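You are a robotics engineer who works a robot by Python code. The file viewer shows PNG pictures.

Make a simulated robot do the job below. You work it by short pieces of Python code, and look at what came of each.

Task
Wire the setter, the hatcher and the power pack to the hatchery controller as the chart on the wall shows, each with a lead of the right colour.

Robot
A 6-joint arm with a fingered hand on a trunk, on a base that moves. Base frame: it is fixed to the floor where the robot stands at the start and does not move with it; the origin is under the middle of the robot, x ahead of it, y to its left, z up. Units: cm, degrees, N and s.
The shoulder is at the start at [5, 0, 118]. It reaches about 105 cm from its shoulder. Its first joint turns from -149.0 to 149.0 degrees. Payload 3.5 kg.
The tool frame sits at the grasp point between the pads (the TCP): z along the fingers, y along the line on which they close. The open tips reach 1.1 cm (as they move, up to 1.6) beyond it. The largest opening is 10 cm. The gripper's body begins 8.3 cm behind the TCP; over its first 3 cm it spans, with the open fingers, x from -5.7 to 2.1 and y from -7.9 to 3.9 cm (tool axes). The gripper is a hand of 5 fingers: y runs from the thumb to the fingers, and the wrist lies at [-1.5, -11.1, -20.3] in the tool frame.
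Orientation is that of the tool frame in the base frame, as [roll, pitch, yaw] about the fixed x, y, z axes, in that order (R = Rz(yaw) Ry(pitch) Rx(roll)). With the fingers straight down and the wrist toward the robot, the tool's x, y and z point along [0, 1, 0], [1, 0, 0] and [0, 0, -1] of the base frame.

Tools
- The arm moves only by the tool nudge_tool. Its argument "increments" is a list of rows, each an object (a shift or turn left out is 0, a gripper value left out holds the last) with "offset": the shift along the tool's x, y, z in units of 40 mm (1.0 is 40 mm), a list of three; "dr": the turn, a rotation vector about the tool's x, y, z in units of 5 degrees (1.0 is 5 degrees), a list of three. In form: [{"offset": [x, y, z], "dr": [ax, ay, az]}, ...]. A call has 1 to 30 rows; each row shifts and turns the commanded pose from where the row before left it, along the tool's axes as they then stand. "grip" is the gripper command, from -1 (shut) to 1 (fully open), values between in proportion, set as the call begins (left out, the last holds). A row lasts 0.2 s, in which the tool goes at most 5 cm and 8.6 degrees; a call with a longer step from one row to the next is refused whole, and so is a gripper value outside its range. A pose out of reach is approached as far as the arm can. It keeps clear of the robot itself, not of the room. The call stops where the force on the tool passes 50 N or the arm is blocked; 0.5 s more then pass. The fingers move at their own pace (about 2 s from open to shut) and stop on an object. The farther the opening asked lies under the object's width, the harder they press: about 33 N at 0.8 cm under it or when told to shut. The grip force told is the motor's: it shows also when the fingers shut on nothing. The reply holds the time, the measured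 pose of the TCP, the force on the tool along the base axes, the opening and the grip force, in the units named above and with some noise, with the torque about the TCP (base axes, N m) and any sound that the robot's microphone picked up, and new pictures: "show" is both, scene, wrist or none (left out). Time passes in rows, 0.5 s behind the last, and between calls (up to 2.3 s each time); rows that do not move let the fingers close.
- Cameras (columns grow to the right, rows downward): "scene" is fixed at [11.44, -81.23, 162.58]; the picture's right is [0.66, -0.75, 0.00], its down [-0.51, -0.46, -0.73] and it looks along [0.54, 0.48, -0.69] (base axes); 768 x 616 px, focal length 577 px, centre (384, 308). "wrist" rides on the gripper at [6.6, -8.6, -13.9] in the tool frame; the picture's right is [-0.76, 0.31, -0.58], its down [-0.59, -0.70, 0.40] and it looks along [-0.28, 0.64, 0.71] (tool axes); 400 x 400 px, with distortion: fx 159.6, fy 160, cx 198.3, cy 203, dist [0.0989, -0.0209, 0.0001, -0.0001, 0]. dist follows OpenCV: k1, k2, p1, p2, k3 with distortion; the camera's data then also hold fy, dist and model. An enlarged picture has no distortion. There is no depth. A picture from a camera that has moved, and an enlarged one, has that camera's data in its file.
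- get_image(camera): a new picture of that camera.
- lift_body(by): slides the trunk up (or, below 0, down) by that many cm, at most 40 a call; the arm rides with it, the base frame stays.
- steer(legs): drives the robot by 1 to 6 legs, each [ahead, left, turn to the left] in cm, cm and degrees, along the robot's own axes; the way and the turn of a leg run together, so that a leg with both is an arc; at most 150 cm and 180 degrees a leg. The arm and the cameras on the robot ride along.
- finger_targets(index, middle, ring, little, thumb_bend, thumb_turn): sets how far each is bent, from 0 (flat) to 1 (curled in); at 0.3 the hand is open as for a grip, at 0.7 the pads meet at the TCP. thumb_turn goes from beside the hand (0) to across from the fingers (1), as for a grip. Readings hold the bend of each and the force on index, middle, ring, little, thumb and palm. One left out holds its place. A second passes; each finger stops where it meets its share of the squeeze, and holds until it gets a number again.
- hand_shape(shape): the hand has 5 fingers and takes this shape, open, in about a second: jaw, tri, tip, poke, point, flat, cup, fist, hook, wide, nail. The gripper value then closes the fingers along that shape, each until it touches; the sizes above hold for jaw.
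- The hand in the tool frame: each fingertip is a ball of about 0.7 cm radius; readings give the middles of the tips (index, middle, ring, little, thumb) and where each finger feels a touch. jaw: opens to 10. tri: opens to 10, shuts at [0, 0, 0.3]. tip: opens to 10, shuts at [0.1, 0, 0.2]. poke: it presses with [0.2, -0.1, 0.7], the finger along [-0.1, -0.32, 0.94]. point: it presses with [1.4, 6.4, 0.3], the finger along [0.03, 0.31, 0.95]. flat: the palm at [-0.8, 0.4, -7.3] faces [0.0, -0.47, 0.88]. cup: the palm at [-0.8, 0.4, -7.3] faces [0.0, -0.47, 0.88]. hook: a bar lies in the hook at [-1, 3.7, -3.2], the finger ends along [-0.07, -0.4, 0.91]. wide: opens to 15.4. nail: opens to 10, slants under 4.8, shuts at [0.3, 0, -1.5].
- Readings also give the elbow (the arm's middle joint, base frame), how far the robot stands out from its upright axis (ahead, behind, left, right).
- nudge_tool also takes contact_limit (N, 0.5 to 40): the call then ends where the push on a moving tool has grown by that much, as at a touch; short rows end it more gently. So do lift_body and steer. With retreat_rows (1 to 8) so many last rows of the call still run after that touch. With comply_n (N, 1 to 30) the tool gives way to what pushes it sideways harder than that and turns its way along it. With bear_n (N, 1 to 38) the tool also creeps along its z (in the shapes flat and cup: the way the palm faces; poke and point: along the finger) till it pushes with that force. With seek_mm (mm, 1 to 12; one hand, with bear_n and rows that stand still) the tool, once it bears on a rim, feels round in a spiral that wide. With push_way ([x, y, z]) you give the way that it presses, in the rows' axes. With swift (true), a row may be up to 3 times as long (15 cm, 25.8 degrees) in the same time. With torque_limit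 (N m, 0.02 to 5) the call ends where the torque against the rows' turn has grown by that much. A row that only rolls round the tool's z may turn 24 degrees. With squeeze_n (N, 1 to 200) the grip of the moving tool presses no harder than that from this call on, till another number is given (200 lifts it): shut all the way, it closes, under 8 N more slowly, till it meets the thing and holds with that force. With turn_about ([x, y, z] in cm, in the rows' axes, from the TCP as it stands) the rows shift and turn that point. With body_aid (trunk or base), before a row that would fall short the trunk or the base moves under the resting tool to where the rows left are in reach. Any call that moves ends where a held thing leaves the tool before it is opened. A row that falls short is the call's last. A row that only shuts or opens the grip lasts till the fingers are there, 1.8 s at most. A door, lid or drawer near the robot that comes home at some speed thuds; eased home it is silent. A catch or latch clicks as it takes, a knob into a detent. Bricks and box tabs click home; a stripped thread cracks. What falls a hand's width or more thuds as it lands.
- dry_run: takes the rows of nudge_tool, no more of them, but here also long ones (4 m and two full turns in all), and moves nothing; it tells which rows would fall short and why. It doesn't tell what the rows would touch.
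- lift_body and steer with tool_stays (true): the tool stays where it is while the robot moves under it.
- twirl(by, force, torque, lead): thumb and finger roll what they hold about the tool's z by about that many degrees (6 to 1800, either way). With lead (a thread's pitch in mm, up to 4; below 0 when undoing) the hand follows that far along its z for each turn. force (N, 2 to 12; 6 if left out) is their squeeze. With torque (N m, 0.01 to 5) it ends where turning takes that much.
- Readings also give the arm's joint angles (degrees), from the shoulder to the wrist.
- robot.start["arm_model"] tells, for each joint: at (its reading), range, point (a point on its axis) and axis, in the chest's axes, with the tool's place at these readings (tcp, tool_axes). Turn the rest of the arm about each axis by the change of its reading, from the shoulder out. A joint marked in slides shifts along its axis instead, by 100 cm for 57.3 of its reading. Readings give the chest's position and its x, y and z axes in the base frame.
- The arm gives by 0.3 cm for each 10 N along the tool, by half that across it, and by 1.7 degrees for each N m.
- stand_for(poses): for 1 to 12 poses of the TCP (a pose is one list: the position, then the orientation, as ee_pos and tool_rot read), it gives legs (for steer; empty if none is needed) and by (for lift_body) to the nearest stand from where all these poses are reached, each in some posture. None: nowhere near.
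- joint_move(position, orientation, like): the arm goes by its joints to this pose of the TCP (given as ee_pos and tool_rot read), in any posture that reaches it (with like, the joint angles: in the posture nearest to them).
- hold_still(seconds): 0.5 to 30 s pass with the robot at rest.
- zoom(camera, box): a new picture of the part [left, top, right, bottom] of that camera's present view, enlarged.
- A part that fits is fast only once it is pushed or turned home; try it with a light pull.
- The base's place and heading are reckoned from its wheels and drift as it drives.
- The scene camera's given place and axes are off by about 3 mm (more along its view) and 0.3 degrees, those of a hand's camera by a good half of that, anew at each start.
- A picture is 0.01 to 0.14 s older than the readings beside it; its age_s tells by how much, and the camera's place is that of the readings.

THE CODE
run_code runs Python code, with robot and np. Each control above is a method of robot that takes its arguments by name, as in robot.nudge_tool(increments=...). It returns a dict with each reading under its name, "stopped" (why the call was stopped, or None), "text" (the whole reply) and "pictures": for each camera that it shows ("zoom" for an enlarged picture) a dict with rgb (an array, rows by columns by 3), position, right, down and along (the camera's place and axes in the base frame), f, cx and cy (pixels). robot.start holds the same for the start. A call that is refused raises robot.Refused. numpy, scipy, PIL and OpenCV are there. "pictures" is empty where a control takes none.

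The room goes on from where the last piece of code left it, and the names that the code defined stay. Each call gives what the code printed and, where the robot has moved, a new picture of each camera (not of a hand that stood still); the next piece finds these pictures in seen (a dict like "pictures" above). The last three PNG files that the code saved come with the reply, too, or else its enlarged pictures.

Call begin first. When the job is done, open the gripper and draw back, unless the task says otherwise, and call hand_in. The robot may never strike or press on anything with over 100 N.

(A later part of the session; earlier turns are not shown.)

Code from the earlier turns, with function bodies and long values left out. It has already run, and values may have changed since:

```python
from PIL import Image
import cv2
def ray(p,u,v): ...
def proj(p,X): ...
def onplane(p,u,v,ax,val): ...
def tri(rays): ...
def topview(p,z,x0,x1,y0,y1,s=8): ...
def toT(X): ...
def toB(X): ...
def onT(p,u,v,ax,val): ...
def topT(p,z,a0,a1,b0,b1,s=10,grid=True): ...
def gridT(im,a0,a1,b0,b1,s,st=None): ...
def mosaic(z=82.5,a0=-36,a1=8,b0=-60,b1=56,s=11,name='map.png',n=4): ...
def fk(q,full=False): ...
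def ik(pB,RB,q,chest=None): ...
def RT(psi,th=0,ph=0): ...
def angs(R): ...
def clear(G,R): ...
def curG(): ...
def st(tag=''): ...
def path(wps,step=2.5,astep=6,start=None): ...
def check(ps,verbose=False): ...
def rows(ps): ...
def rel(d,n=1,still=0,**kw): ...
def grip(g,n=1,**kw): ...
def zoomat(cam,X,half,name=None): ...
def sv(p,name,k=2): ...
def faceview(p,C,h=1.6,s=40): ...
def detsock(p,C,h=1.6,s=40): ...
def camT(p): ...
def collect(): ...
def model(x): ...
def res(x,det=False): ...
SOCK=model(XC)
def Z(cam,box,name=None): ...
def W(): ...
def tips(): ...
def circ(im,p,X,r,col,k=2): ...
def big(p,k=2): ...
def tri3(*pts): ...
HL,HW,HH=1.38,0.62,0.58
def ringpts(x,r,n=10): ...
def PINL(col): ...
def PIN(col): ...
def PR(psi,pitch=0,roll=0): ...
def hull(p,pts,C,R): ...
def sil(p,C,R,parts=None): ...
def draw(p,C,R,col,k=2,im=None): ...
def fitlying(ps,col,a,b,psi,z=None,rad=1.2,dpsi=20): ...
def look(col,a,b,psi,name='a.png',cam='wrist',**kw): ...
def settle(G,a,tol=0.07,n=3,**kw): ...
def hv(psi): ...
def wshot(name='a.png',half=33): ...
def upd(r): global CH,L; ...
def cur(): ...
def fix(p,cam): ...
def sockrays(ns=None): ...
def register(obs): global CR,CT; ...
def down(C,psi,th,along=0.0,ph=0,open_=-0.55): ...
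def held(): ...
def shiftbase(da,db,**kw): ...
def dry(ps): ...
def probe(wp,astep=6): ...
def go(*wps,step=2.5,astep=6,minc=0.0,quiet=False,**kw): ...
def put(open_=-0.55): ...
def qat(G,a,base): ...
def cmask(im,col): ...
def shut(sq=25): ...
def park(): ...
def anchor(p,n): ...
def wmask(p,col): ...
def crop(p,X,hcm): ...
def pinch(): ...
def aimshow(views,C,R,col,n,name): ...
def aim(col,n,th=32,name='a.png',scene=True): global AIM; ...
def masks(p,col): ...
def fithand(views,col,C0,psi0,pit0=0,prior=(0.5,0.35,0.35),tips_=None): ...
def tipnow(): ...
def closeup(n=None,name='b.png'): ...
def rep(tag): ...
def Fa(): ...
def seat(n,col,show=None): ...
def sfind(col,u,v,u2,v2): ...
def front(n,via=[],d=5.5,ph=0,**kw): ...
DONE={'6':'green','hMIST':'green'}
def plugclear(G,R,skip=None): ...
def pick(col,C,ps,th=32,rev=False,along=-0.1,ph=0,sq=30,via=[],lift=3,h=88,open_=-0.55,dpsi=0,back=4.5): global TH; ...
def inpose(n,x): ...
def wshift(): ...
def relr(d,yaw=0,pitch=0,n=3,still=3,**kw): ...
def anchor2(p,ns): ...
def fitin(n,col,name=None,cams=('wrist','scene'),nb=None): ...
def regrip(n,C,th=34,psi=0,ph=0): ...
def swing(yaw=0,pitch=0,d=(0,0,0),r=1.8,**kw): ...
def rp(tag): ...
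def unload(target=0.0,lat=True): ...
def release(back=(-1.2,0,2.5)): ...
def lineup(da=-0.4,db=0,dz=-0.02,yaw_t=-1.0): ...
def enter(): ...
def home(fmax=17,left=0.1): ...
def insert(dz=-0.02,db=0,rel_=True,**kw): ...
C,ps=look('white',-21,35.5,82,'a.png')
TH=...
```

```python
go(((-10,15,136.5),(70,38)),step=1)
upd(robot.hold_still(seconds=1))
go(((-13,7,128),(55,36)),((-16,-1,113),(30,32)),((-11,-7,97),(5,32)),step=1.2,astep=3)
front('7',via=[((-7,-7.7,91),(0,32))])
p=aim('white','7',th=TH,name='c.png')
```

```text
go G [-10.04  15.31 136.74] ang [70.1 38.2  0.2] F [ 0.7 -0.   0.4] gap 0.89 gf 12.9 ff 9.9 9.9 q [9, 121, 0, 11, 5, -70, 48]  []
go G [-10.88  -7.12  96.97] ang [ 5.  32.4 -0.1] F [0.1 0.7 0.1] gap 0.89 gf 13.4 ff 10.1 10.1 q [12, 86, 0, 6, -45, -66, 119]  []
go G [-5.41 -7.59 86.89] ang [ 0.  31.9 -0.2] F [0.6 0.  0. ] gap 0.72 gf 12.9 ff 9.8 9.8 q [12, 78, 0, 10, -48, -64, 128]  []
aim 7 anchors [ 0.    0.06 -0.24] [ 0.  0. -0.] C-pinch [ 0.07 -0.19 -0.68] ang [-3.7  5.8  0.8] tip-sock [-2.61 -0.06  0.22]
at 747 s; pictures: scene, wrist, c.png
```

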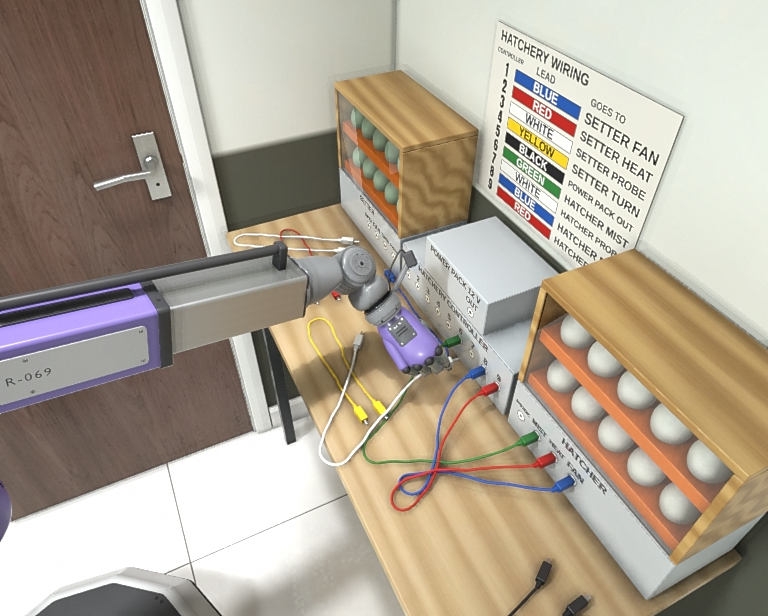

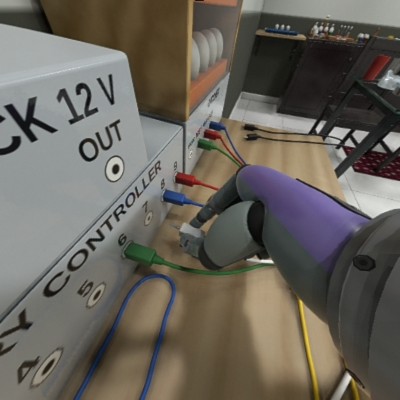

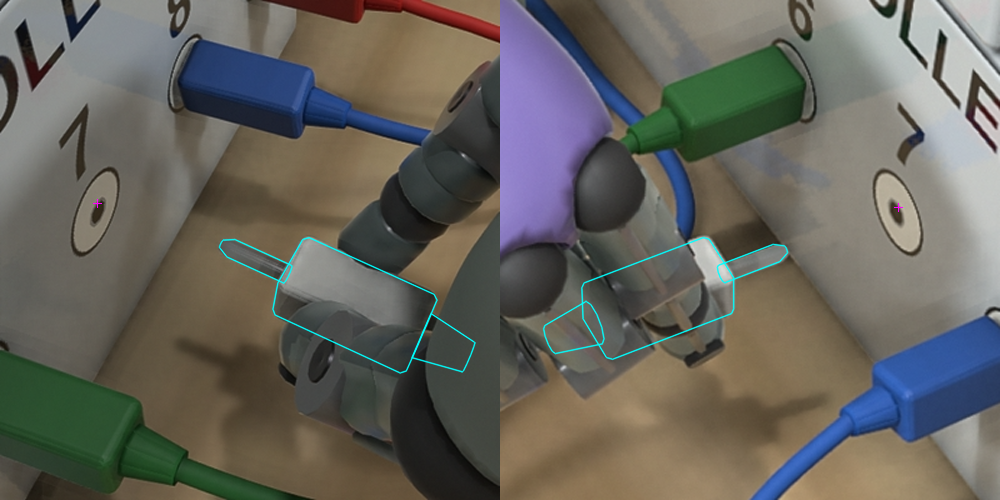

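```python
lineup(da=-0.3)
closeup();print(tipnow()-SOCK['7'])
```

```text
[-0.03 -0.13 -0.02]
at 750 s; pictures: scene, wrist, b.png
```

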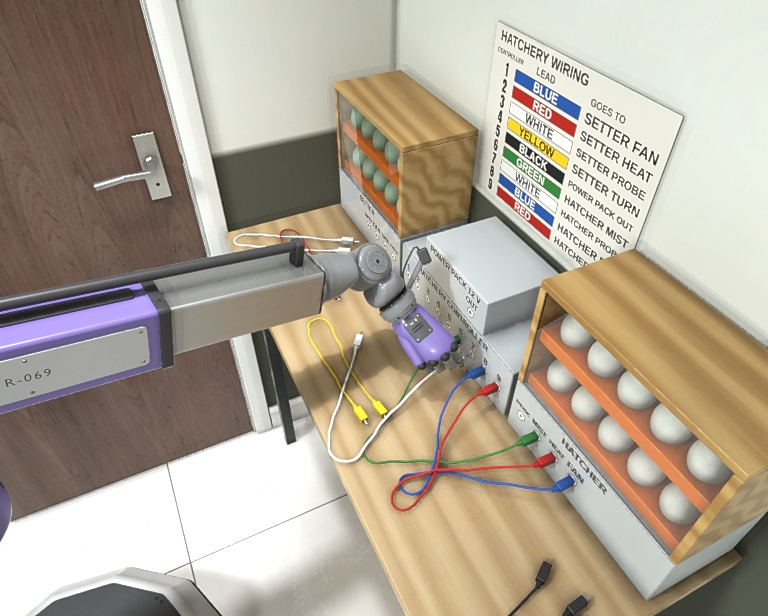

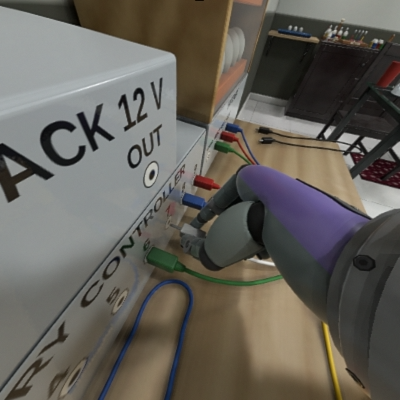

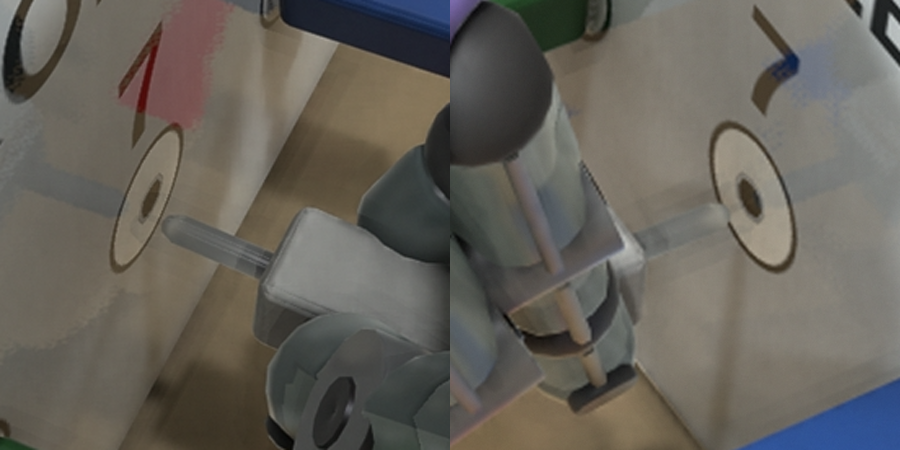

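```python
def closeup(n=None,name='b.png'):
    global CU
    n=n or AIM['n'];X=SOCK[n]+[-1,0,0];ims=[];CU=[]
    for cam,h in(('wrist',33),('scene',25)):
        p=zoomat(cam,X,h)
        q=crop(p,X,2.6);H,Wd=q['rgb'].shape[:2];ims.append(cv2.resize(q['rgb'],(450,450),interpolation=cv2.INTER_CUBIC));CU.append((q,450/Wd,450/H))
    Image.fromarray(np.concatenate(ims,1)).save(name)
def cutip(tw,hw,ts,hs,n=None):
    n=n or AIM['n'];rs=[]
    for (q,kx,ky),t,h,o in zip(CU,(tw,ts),(hw,hs),(0,450)):
        _,dh=ray(q,(h[0]-o)/kx,h[1]/ky);c,dt=ray(q,(t[0]-o)/kx,t[1]/ky);S=toB(SOCK[n])
        c2=S-dh*((S-c)@dh);rs.append((c2,dt))
    X,e=tri(rs);print('tip',toT(X)-SOCK[n],e);return toT(X)-SOCK[n]
closeup()
e=cutip((162,221),(150,196),(729,211),(750,197))
relr((0.1,-e[1],-e[2]),n=2);closeup()
```

```text
tip [-0.19  0.1  -0.25] [0.0, 0.0]
at 752 s; pictures: scene, wrist, b.png
```

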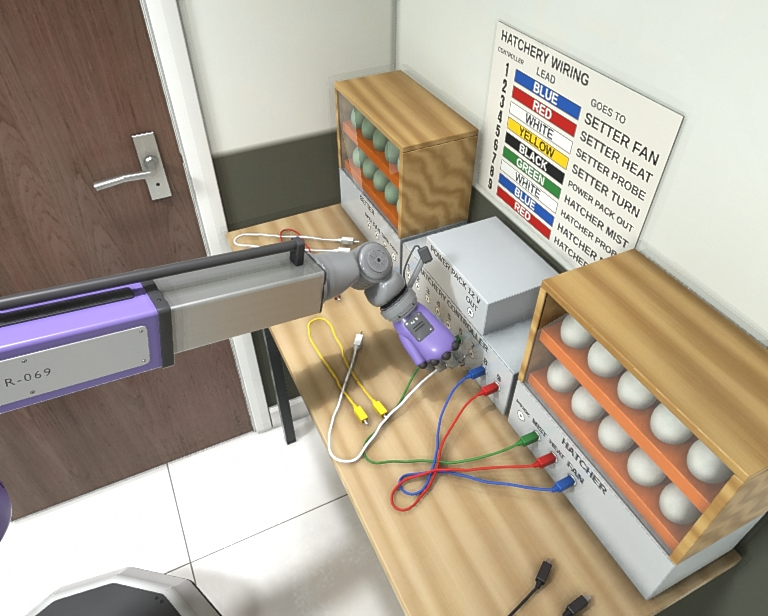

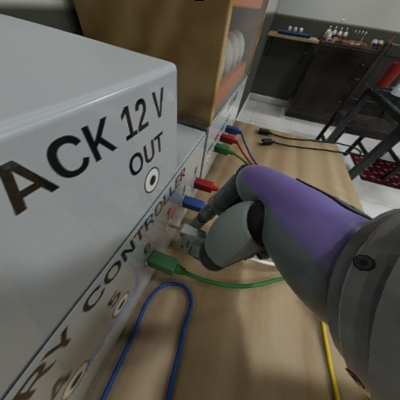

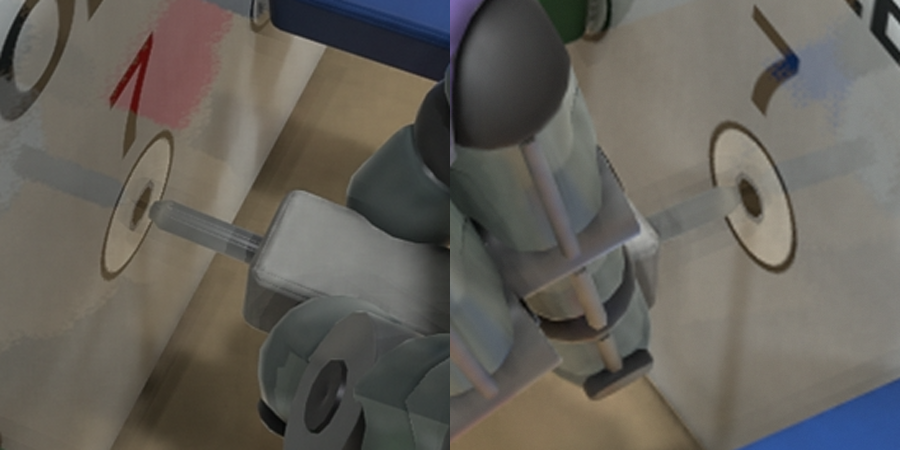

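```python
def rebase(e):
    G,a=curG();AIM.update(G=G,a=a,tip=SOCK[AIM['n']]+np.array(e))
def finish(**kw):
    if home(**kw):
        release();seat(AIM['n'],AIM['col']);DONE[AIM['n']]=AIM['col']
    closeup()
rebase([-0.1,0,0])
rel((1.0,0,0),n=14,contact_limit=5.5);rep('enter')
finish(left=0.07)
```

```text
enter tip [ 0.81  0.15 -0.07] F [-2.7 -1.1 -0.1] ff 24.6 23.4 tips [0.12, 0.98, 0.21] [-0.07, -0.89, 0.18]  []
  d 1.10 F [-4.8 -0.8  1. ] tx 0.04
  d 1.13 F [-7.2  0.5  1.6] tx -0.06
  d 1.25 F [-8.4  0.7  0.7] tx 0.04
SLIPPED?
at 759 s; pictures: scene, wrist, b.png
```

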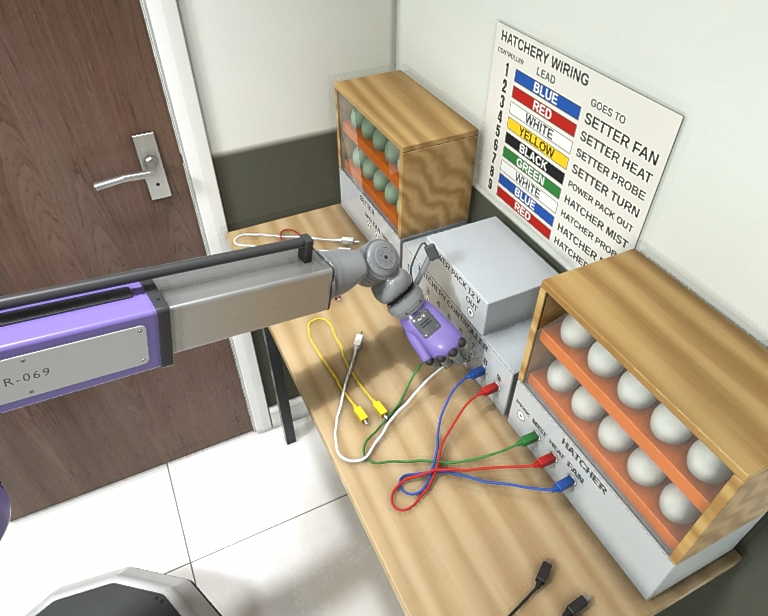

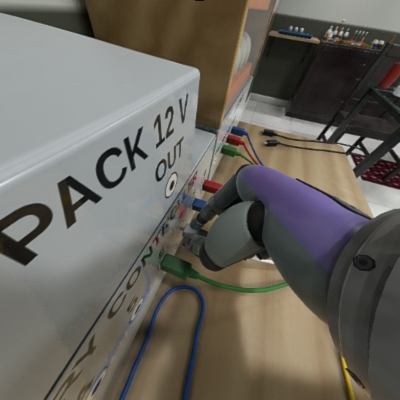

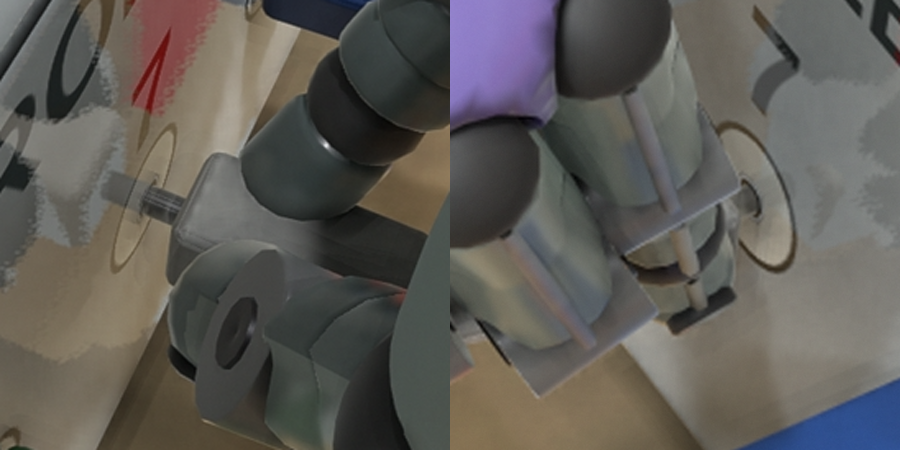

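```python
relr((-0.2,0,0),n=2);grip(-0.6,n=3);rel((-1.2,0,2.5),n=6);rel((-3.5,0,2.5),n=3)
x,C=fitin('7','white','a.png',nb=['5','PP']);print(C);closeup()
```

```text
anchor [-0.03 -0.16  0.12]
in 7 gap 0.42 yaw -1.3 pitch 1.6 roll 3
[-1.68 -7.95 86.32]
at 766 s; pictures: scene, wrist, a.png, b.png
```

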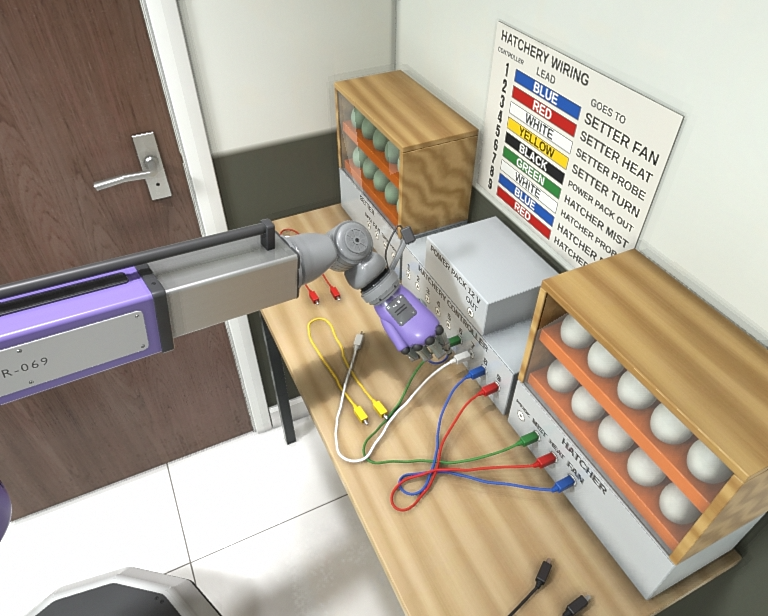

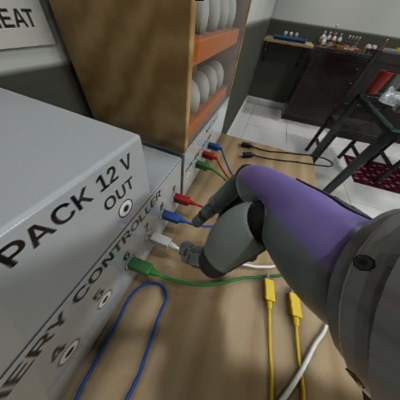

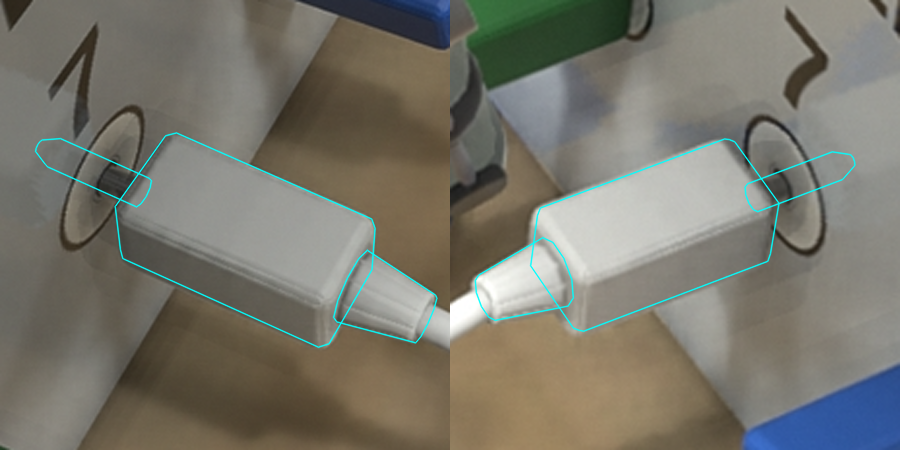

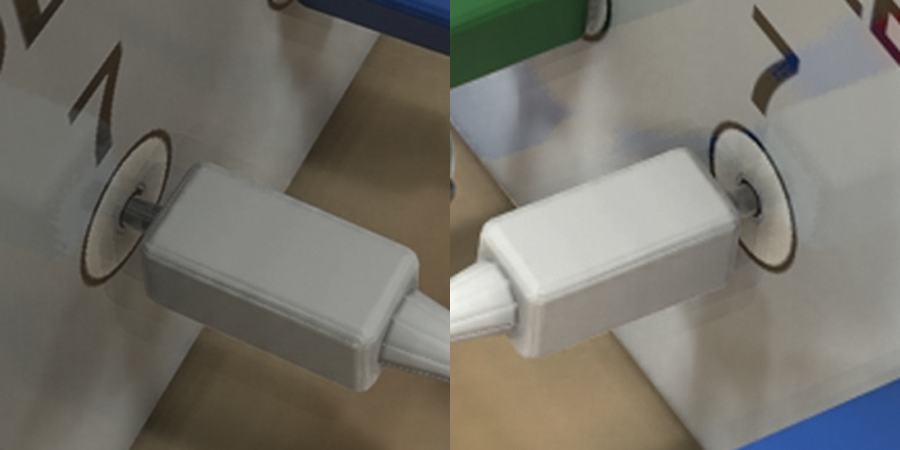

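```python
def regrip(n,C,gap,th=33,psi=0,ph=0,dz=0.28):
    G=np.array(C)+[-0.1,0.2,dz]
    grip(-0.6);go((G+[-1.5,0,3],(psi,th,ph)),(G,(psi,th,ph)),step=0.7,astep=3,contact_limit=6)
    shut(30);relr((0,0,0));unload(lat=True);rebase([PINL(AIM['col'])-HL-gap,0,0]);rp('regrip')
regrip('7',C,0.42);closeup(name='a.png')
finish(left=0.05)
```

```text
go G [-1.83 -7.64 86.49] ang [-0.2 32.5  0.2] F [-0.6 -2.6  2.3] gap 1.91 gf 0.0 ff 0.0 3.0 q [13, 78, 0, 12, -48, -63, 129]  []
shut G [-1.73 -7.49 86.43] ang [-0.1 32.5  0.1] F [-0.1 -0.6  0.7] gap 1.62 gf 30.1 ff 21.4 22.5 q [13, 78, 0, 12, -49, -63, 129]  []
  tips [0.12, 1.5, 0.31] [0.0, -0.66, 0.19]
regrip G-S [-1.85  0.47  0.08] F [0.1 1.4 0.1] M [-0.01  0.01  0.01] ff 27.5 28.7 tips [0.1, 1.41, 0.34] [0.0, -0.66, 0.19] 
  d 1.15 F [-6.4 -0.2  0. ] tx -0.12
  d 1.17 F [-10.8  -0.6  -0.1] tx -0.25
  d 1.23 F [-13.6  -0.6  -0.2] tx -0.25
  d 1.69 F [-10.   -0.6  -0.2] tx -0.06
  d 1.73 F [-14.2  -1.3   0.3] tx -0.06
  d 1.76 F [-17.1   0.    0.6] tx -0.18
pull G-S [-1.44  0.52  0.01] F [ 3.5 -1.4  0.7] M [ 0.02 -0.05  0.04] ff 25.8 24.6 tips [0.16, 1.46, 0.3] [0.22, -0.75, 0.26] 
back G-S [-1.13  0.5   0.01] F [-9.2 -0.8  0. ] M [ 0.01 -0.01 -0.08] ff 26.0 25.3 tips [0.16, 1.46, 0.3] [0.02, -0.66, 0.21] 
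seat 7 white gap -0.01 side 0.07 roll 1
at 798 s; pictures: scene, wrist, a.png, b.png
```

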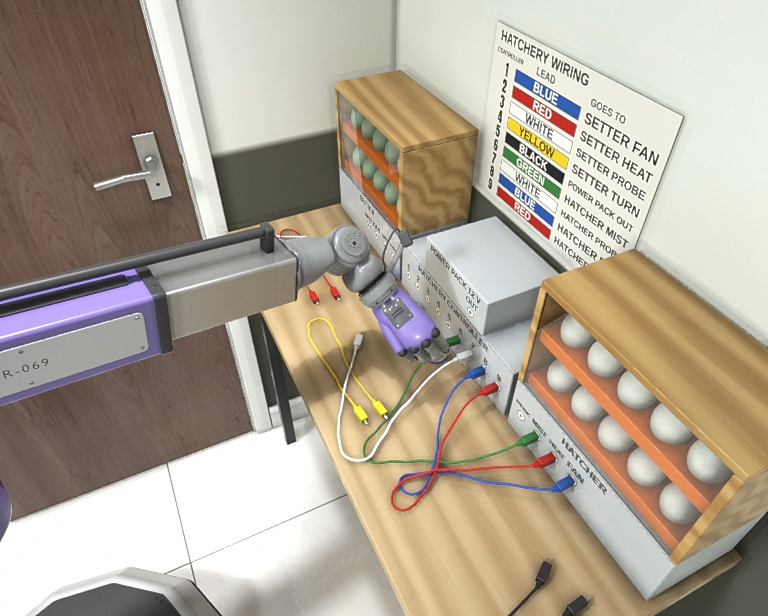

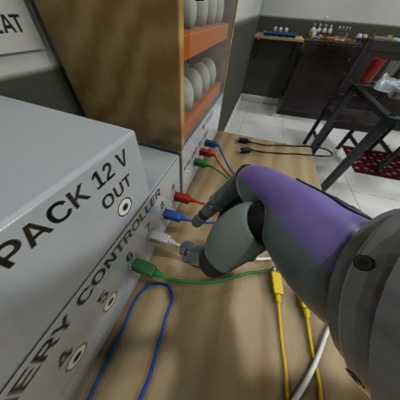

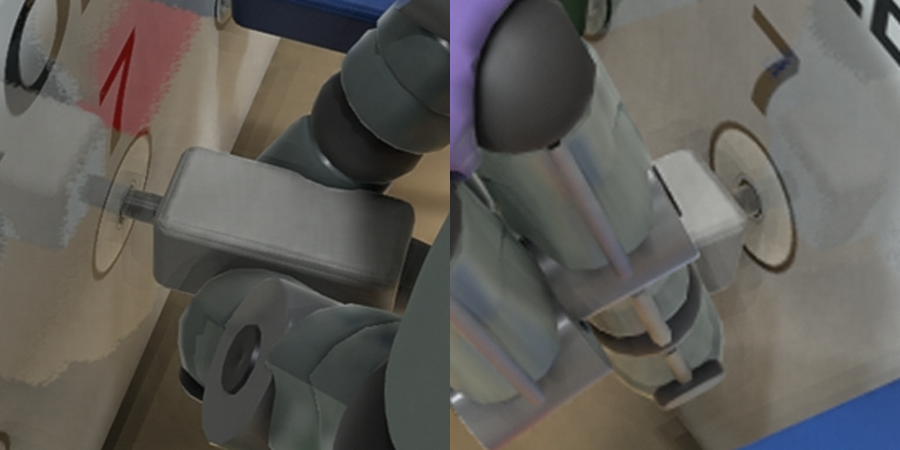

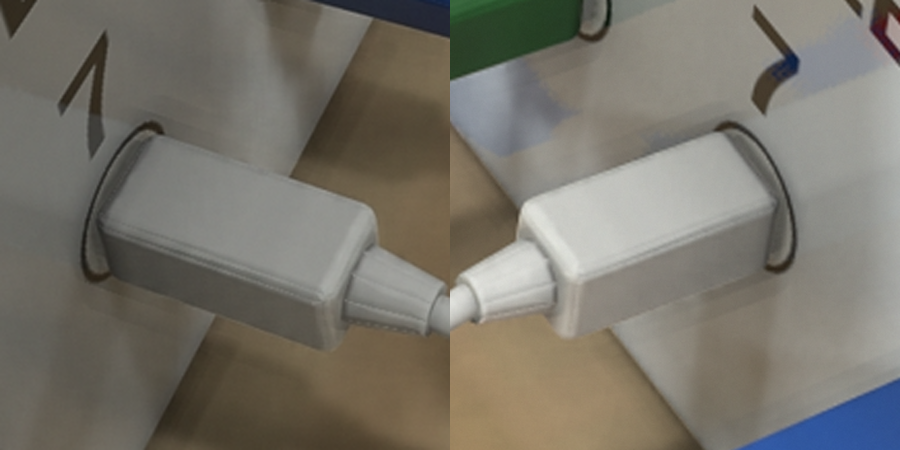

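```python
C,ps=sfind('white',358,341,361,331)
if pick('white',C,ps,h=88,via=[((-14,-2,93),(30,32))]):
    front('hPROBE',via=[((-13,4,94),(45,32)),((-10,-12,96),(20,32)),((-7,-22.4,92),(0,32))],d=5.6)
    aim('white','hPROBE',th=TH,name='c.png')
```

```text
look scene white [-15.29   7.03  82.3 ] 54.0 fill 0.78
look wrist white [-15.23   7.21  82.3 ] 51.8 fill 0.85
down G [-15.46   7.05  83.04] ang [51.7 31.8  0.3] F [ 0.1 -0.6  4.5] gap 2.57 gf 0.1 ff 0.0 3.7 q [8, 70, 0, 4, -28, -27, 84] STOP stopped in row 11: the force on the tool changed by as much as was asked; the commanded pose now lies on the row's line, as far along as the tool got []
shut G [-15.22   7.02  82.92] ang [51.7 31.8  0.2] F [-0.7  0.3  2.4] gap 0.88 gf 14.2 ff 22.1 22.4 q [8, 70, 0, 4, -28, -27, 84]  []
  tips [0.13, 1.35, 0.32] [0.08, -0.69, 0.25]
lift G [-15.23   7.06  85.98] ang [51.7 31.8  0.2] F [ 0.8 -0.2  0.3] gap 0.78 gf 13.5 ff 12.2 12.2 q [8, 73, 0, 3, -26, -30, 81]  []
held True
go G [ -5.4  -22.52  86.59] ang [-0.  31.8  0.3] F [-0.6  0.4 -0.1] gap 0.55 gf 13.4 ff 13.1 13.1 q [26, 77, 0, 10, -46, -54, 118]  []
aim hPROBE anchors [ 0.   -0.08 -0.61] [ 0.    0.06 -0.05] C-pinch [-1.21  0.88  0.28] ang [-26.9   1.9   1.4] tip-sock [-4.29 -0.27  0.74]
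at 819 s; pictures: scene, wrist, a.png, b.png, c.png
```

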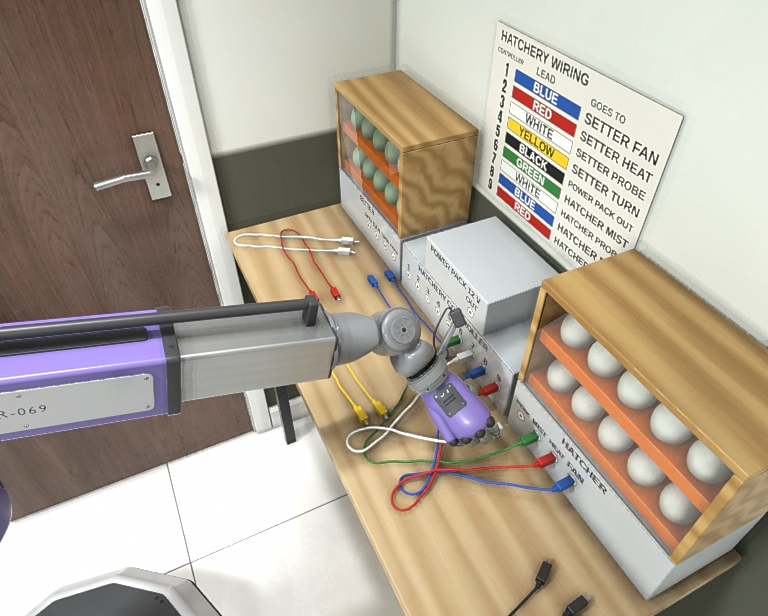

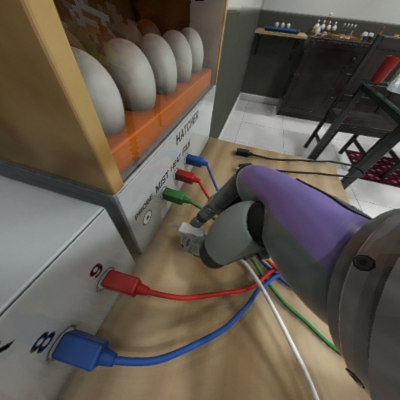

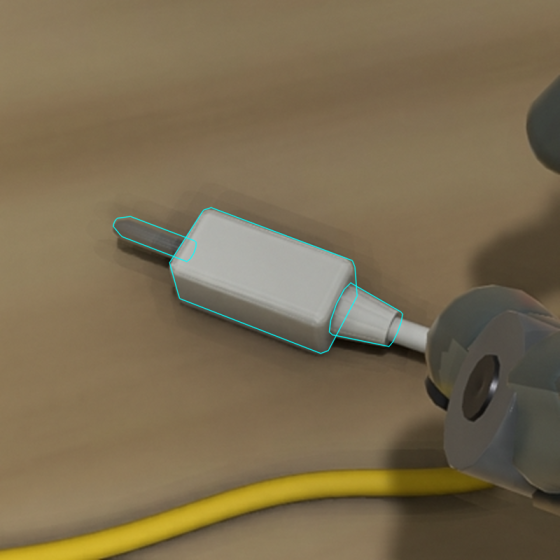

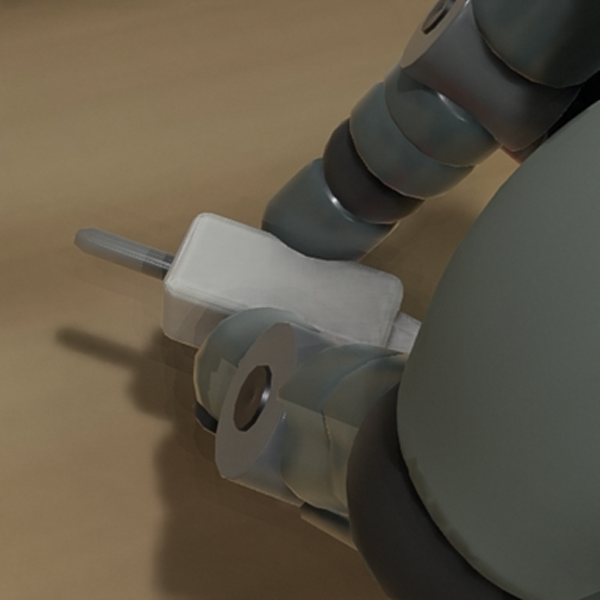

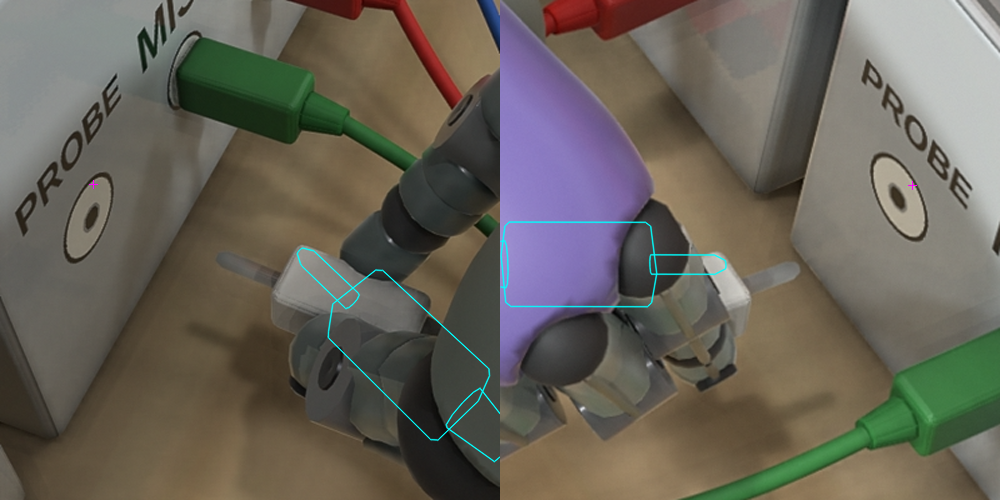

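```python
_cm=cmask
def cmask(im,col):
    m=_cm(im,col)
    if col=='white':
        f=cv2.GaussianBlur(im,(0,0),0.8).astype(np.float32)+1
        m=m*np.clip((1.13-f[...,2]/f[...,1])/0.05,0,1)
    return m
def aimfix(tw,ts,name='c.png'):
    n=AIM['n'];mid=(AIM['G']+SOCK[n])/2;mid[0]-=0.5;pw=AIM['pw'];q=crop(AIM['ps'],mid,5);k1=500/pw['rgb'].shape[0];k2=500/q['rgb'].shape[0]
    X,e=tri([ray(pw,tw[0]/k1,tw[1]/k1),ray(q,(ts[0]-500)/k2,ts[1]/k2)]);tip=toT(X);col=AIM['col']
    a=AIM['a'];C0=tip-PR(a[0],a[1]-TH)[:,0]*PINL(col)
    C,an=fithand([crop(p,C0,3.2) for p in(pw,AIM['ps'])],col,C0,a[0],a[1]-TH,tips_=tip)
    aimshow([pw,q],C,PR(*an),col,n,name);AIM.update(C=C,an=an,tip=tip);print('tip-sock',tip-SOCK[n],e,'ang',np.round(an,1),'C-pinch',C-pinch())
aimfix((215,255),(800,267))
```

```text
tip-sock [-2.44 -0.32 -0.41] [0.03, 0.03] ang [-2.   3.2  1.5] C-pinch [ 0.28 -0.3  -0.93]
at 819 s; pictures: c.png
```

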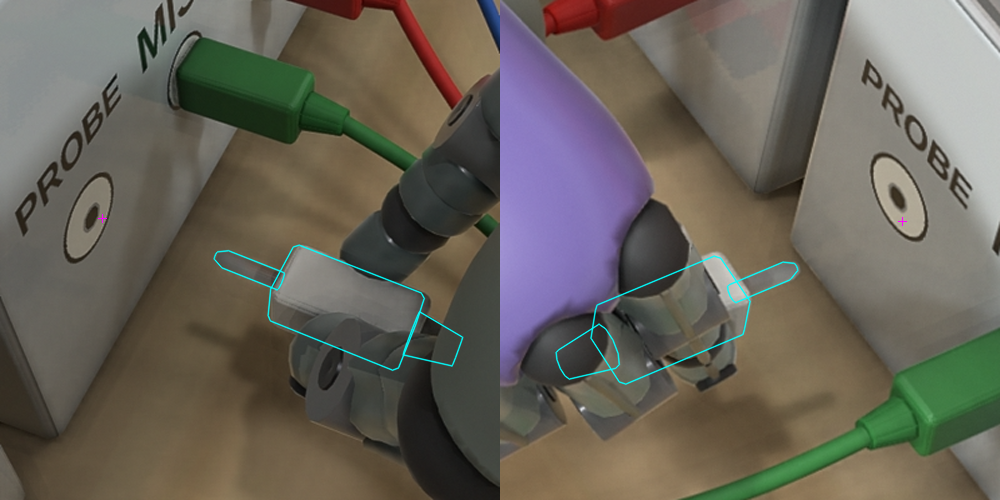

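```python
AIM['an']=(-1.5,0,0)
lineup(da=-0.3,dz=0.03)
closeup();print(tipnow()-SOCK[AIM['n']])
```

```text
[-0.03  0.05  0.52]
at 822 s; pictures: scene, wrist, b.png
```

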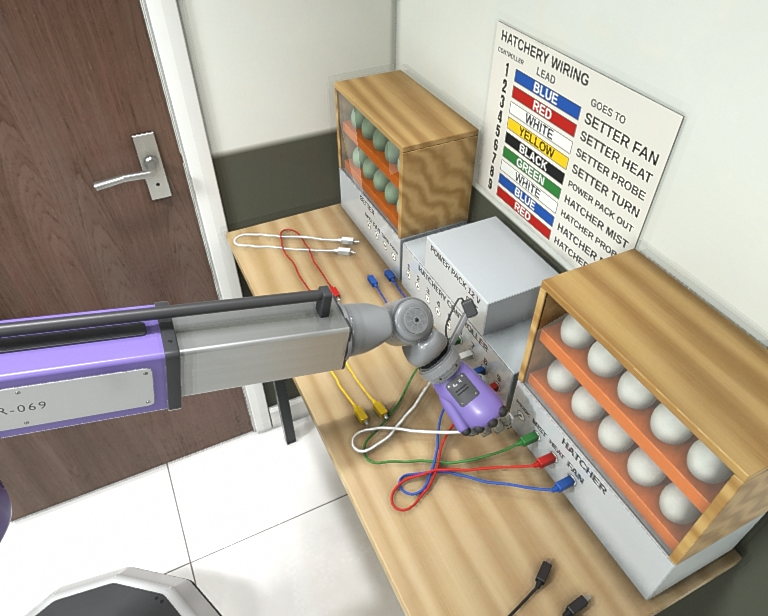

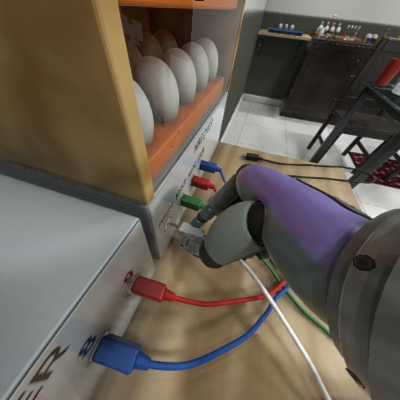

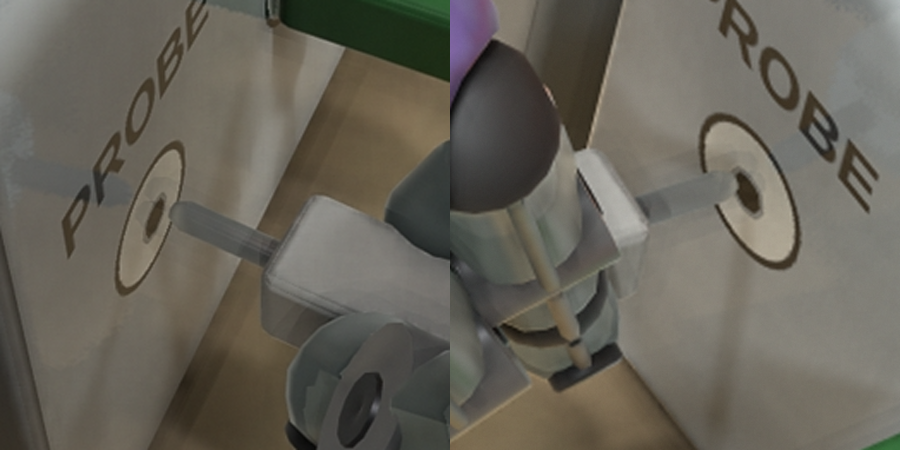

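```python
e=cutip((168,210),(155,217),(737,181),(747,193))
relr((0.05,-e[1],-e[2]),n=2);closeup();print(tipnow()-SOCK[AIM['n']])
```

```text
tip [-0.18  0.03  0.29] [0.01, 0.01]
[0.09 0.21 0.04]
at 823 s; pictures: scene, wrist, b.png
```

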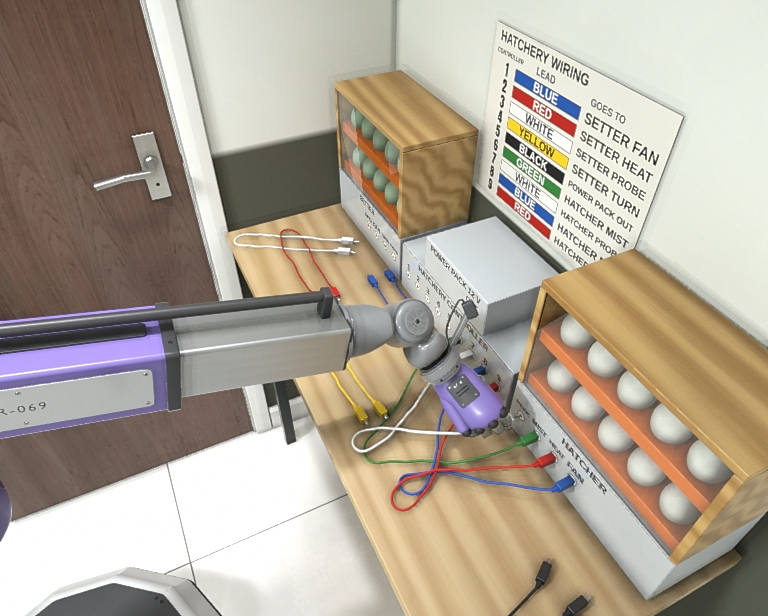

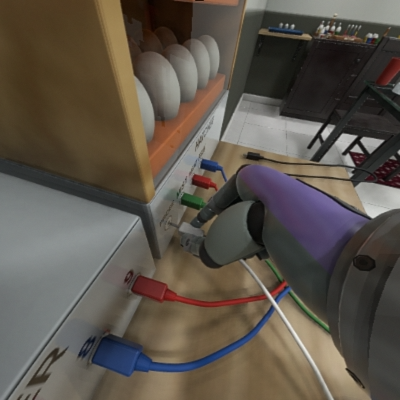

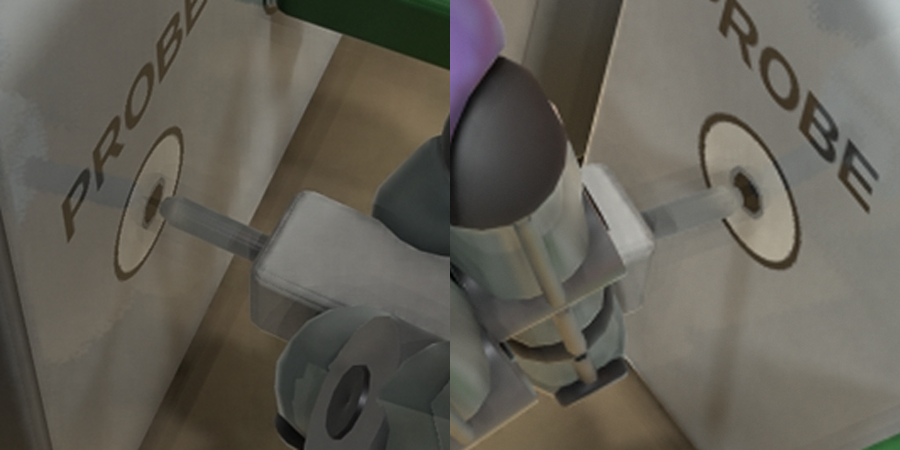

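```python
rebase([-0.1,0,0])
rel((1.0,0,-0.02),n=14,contact_limit=5.5);rep('enter')
finish(left=0.05)
```

```text
enter tip [ 0.73 -0.26 -0.03] F [-3.4  2.1  0.5] ff 27.7 29.5 tips [0.19, 1.27, 0.29] [0.16, -0.92, 0.23]  []
  d 0.80 F [-6.9  0.4  1. ] tx 0.09
  d 1.04 F [-10.3  -1.3   2.4] tx 0.03
  d 1.00 F [-12.5  -1.3   2.6] tx 0.03
  d 1.28 F [-10.8  -1.3   2.7] tx 0.03
  d 1.55 F [-12.8  -0.6   2.3] tx 0.03
  d 1.61 F [-17.1  -0.5   1.1] tx -0.08
pull G-S [-1.79  0.45  0.71] F [ 1.8 -1.6  1.2] M [-0.02 -0.05  0.04] ff 27.2 25.5 tips [0.07, 1.34, 0.31] [0.27, -0.79, 0.34] 
back G-S [-1.62  0.48  0.83] F [-8.1 -2.8 -0.6] M [ 0.01 -0.01 -0.01] ff 28.4 25.3 tips [0.07, 1.34, 0.31] [0.19, -0.74, 0.37] 
seat hPROBE white gap 0.05 side 0.11 roll -8
at 850 s; pictures: scene, wrist, b.png
```

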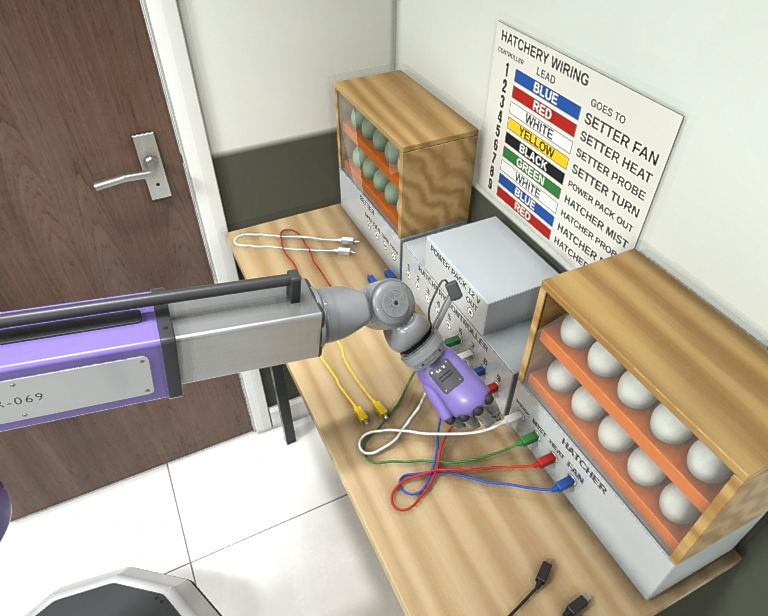

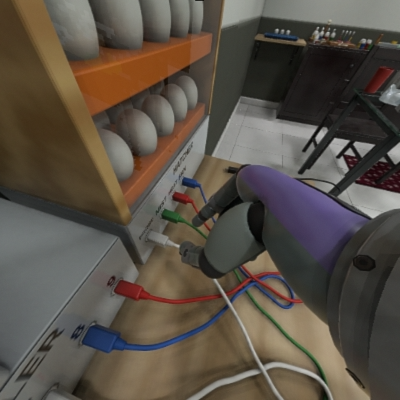

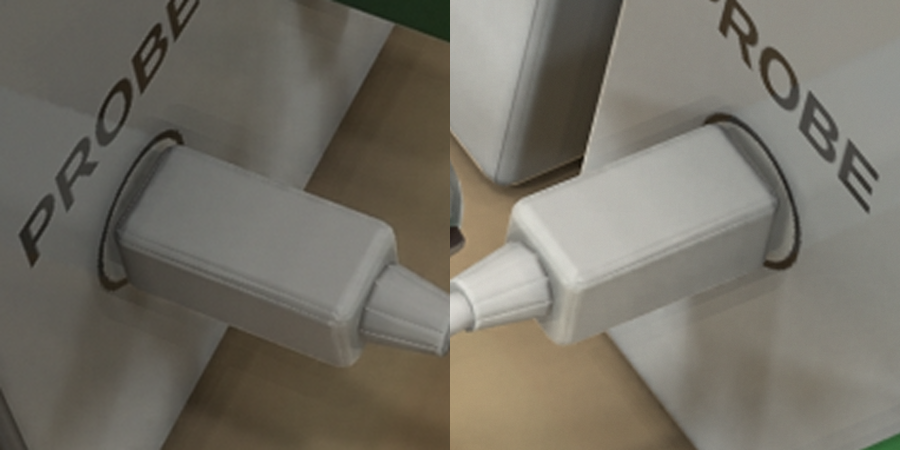

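```python
go(((-14,-18,96),(10,30)),((-16,-8,94),(70,20)),quiet=True)
shiftbase(0,16)
obs=sockrays()
go(((-12,22,91),(75,20)));obs+=sockrays()
register(obs)
go(((-19.5,17,88),(88,5)),quiet=True)
look('red',-14,22,-90,'a.png');look('red',-18.7,22,-90,'b.png');
```

```text
base G [-15.73   7.94  93.88] ang [70.  20.3 -0.3] F [-0.8  0.5  0.4] gap 2.14 gf 0.1 ff 0.0 0.1 q [27, 84, 0, 2, 9, -43, 18]  []
[-0.98, -1.95, -0.1] [-85.57   5.83 117.88]
go G [-11.77  22.04  90.85] ang [74.9 19.9 -0.2] F [ 0.2 -0.   0. ] gap 2.14 gf 0.1 ff 0.0 0.1 q [14, 82, 0, 6, 0, -40, 31]  []
reg [ 0.08 -0.16  0.31] rms 0.064 ['1', '2', '3', '4', '5', 'PP', 'sPROBE', 'sTURN', 'sFAN', 'sPROBE', 'sTURN', 'sFAN', 'sHEAT']
look wrist red [-13.95  21.34  82.3 ] -89.6 fill 0.98
look wrist red [-18.33  22.    82.3 ] -88.2 fill 0.98
at 859 s; pictures: scene, wrist, a.png, b.png
```

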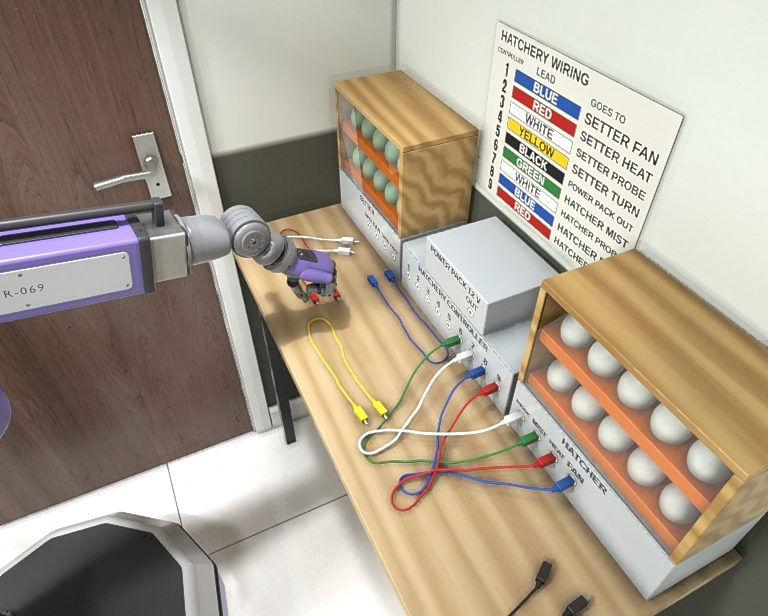

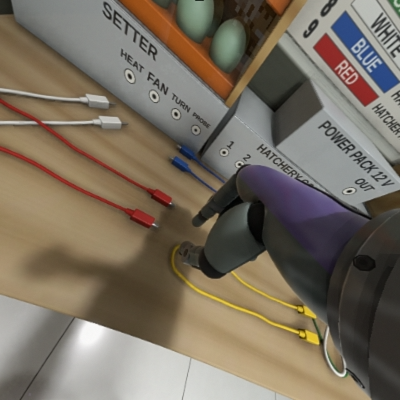

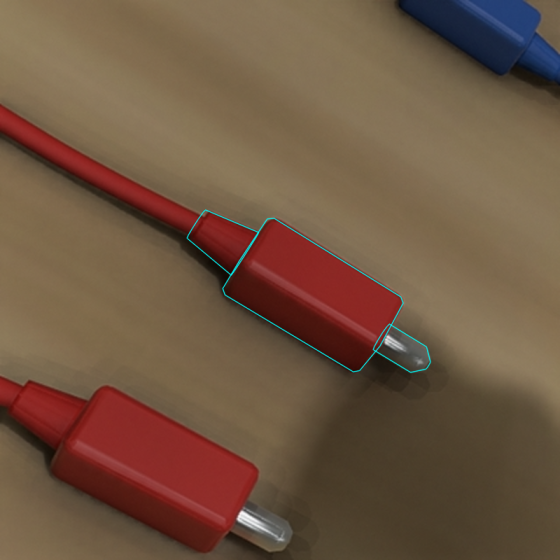

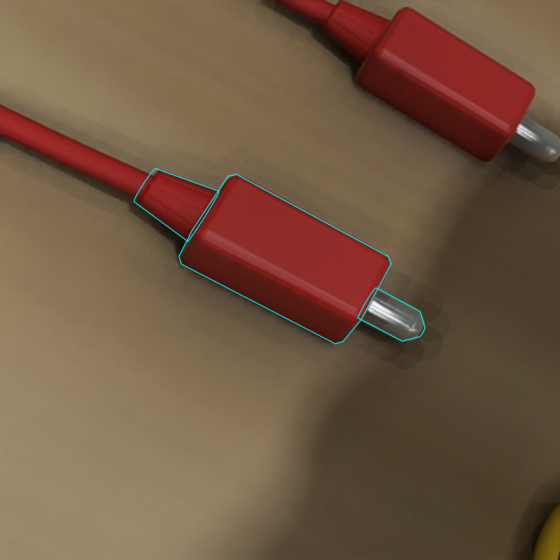

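```python
if pick('red',np.array([-18.33,22,82.3]),-88.2,th=5,rev=True,along=0,sq=25):
    go(((-17,24,100),(92,5)),((-18,18,120),(100,-5)),((-18,4,129),(108,-12)),((-18,-5,128),(115,-15)),step=1.3)
    sv(zoomat('wrist',(-12,10,84),80),'c.png',1.5)
```

```text
look wrist red [-18.38  22.2   82.3 ] -88.3 fill 0.98
down G [-18.25  22.2   82.89] ang [91.8  5.1  0.2] F [0.1 0.2 3. ] gap 2.1 gf 0.0 ff 0.0 2.6 q [11, 75, 0, 4, -4, -38, 14] STOP stopped in row 11: the force on the tool changed by as much as was asked; the commanded pose now lies on the row's line, as far along as the tool got []
shut G [-18.13  22.09  82.87] ang [91.7  5.1  0.1] F [-0.8  0.1  2.7] gap 1.14 gf 25.5 ff 22.1 22.5 q [11, 74, 0, 4, -4, -37, 14]  []
  tips [0.1, 1.52, 0.25] [0.1, -0.6, 0.13]
lift G [-18.19  22.1   85.78] ang [91.7  5.1  0. ] F [ 0.1  0.  -0.6] gap 1.04 gf 25.2 ff 22.7 22.7 q [11, 78, 0, 4, -4, -40, 14]  []
held True
go G [-17.91  -4.81 128.16] ang [115.1 -15.3   0. ] F [-0.  -0.4  0.5] gap 1.03 gf 24.7 ff 22.0 22.0 q [37, 120, 0, 8, 13, -82, -42]  []
at 880 s; pictures: scene, wrist, a.png, b.png, c.png
```

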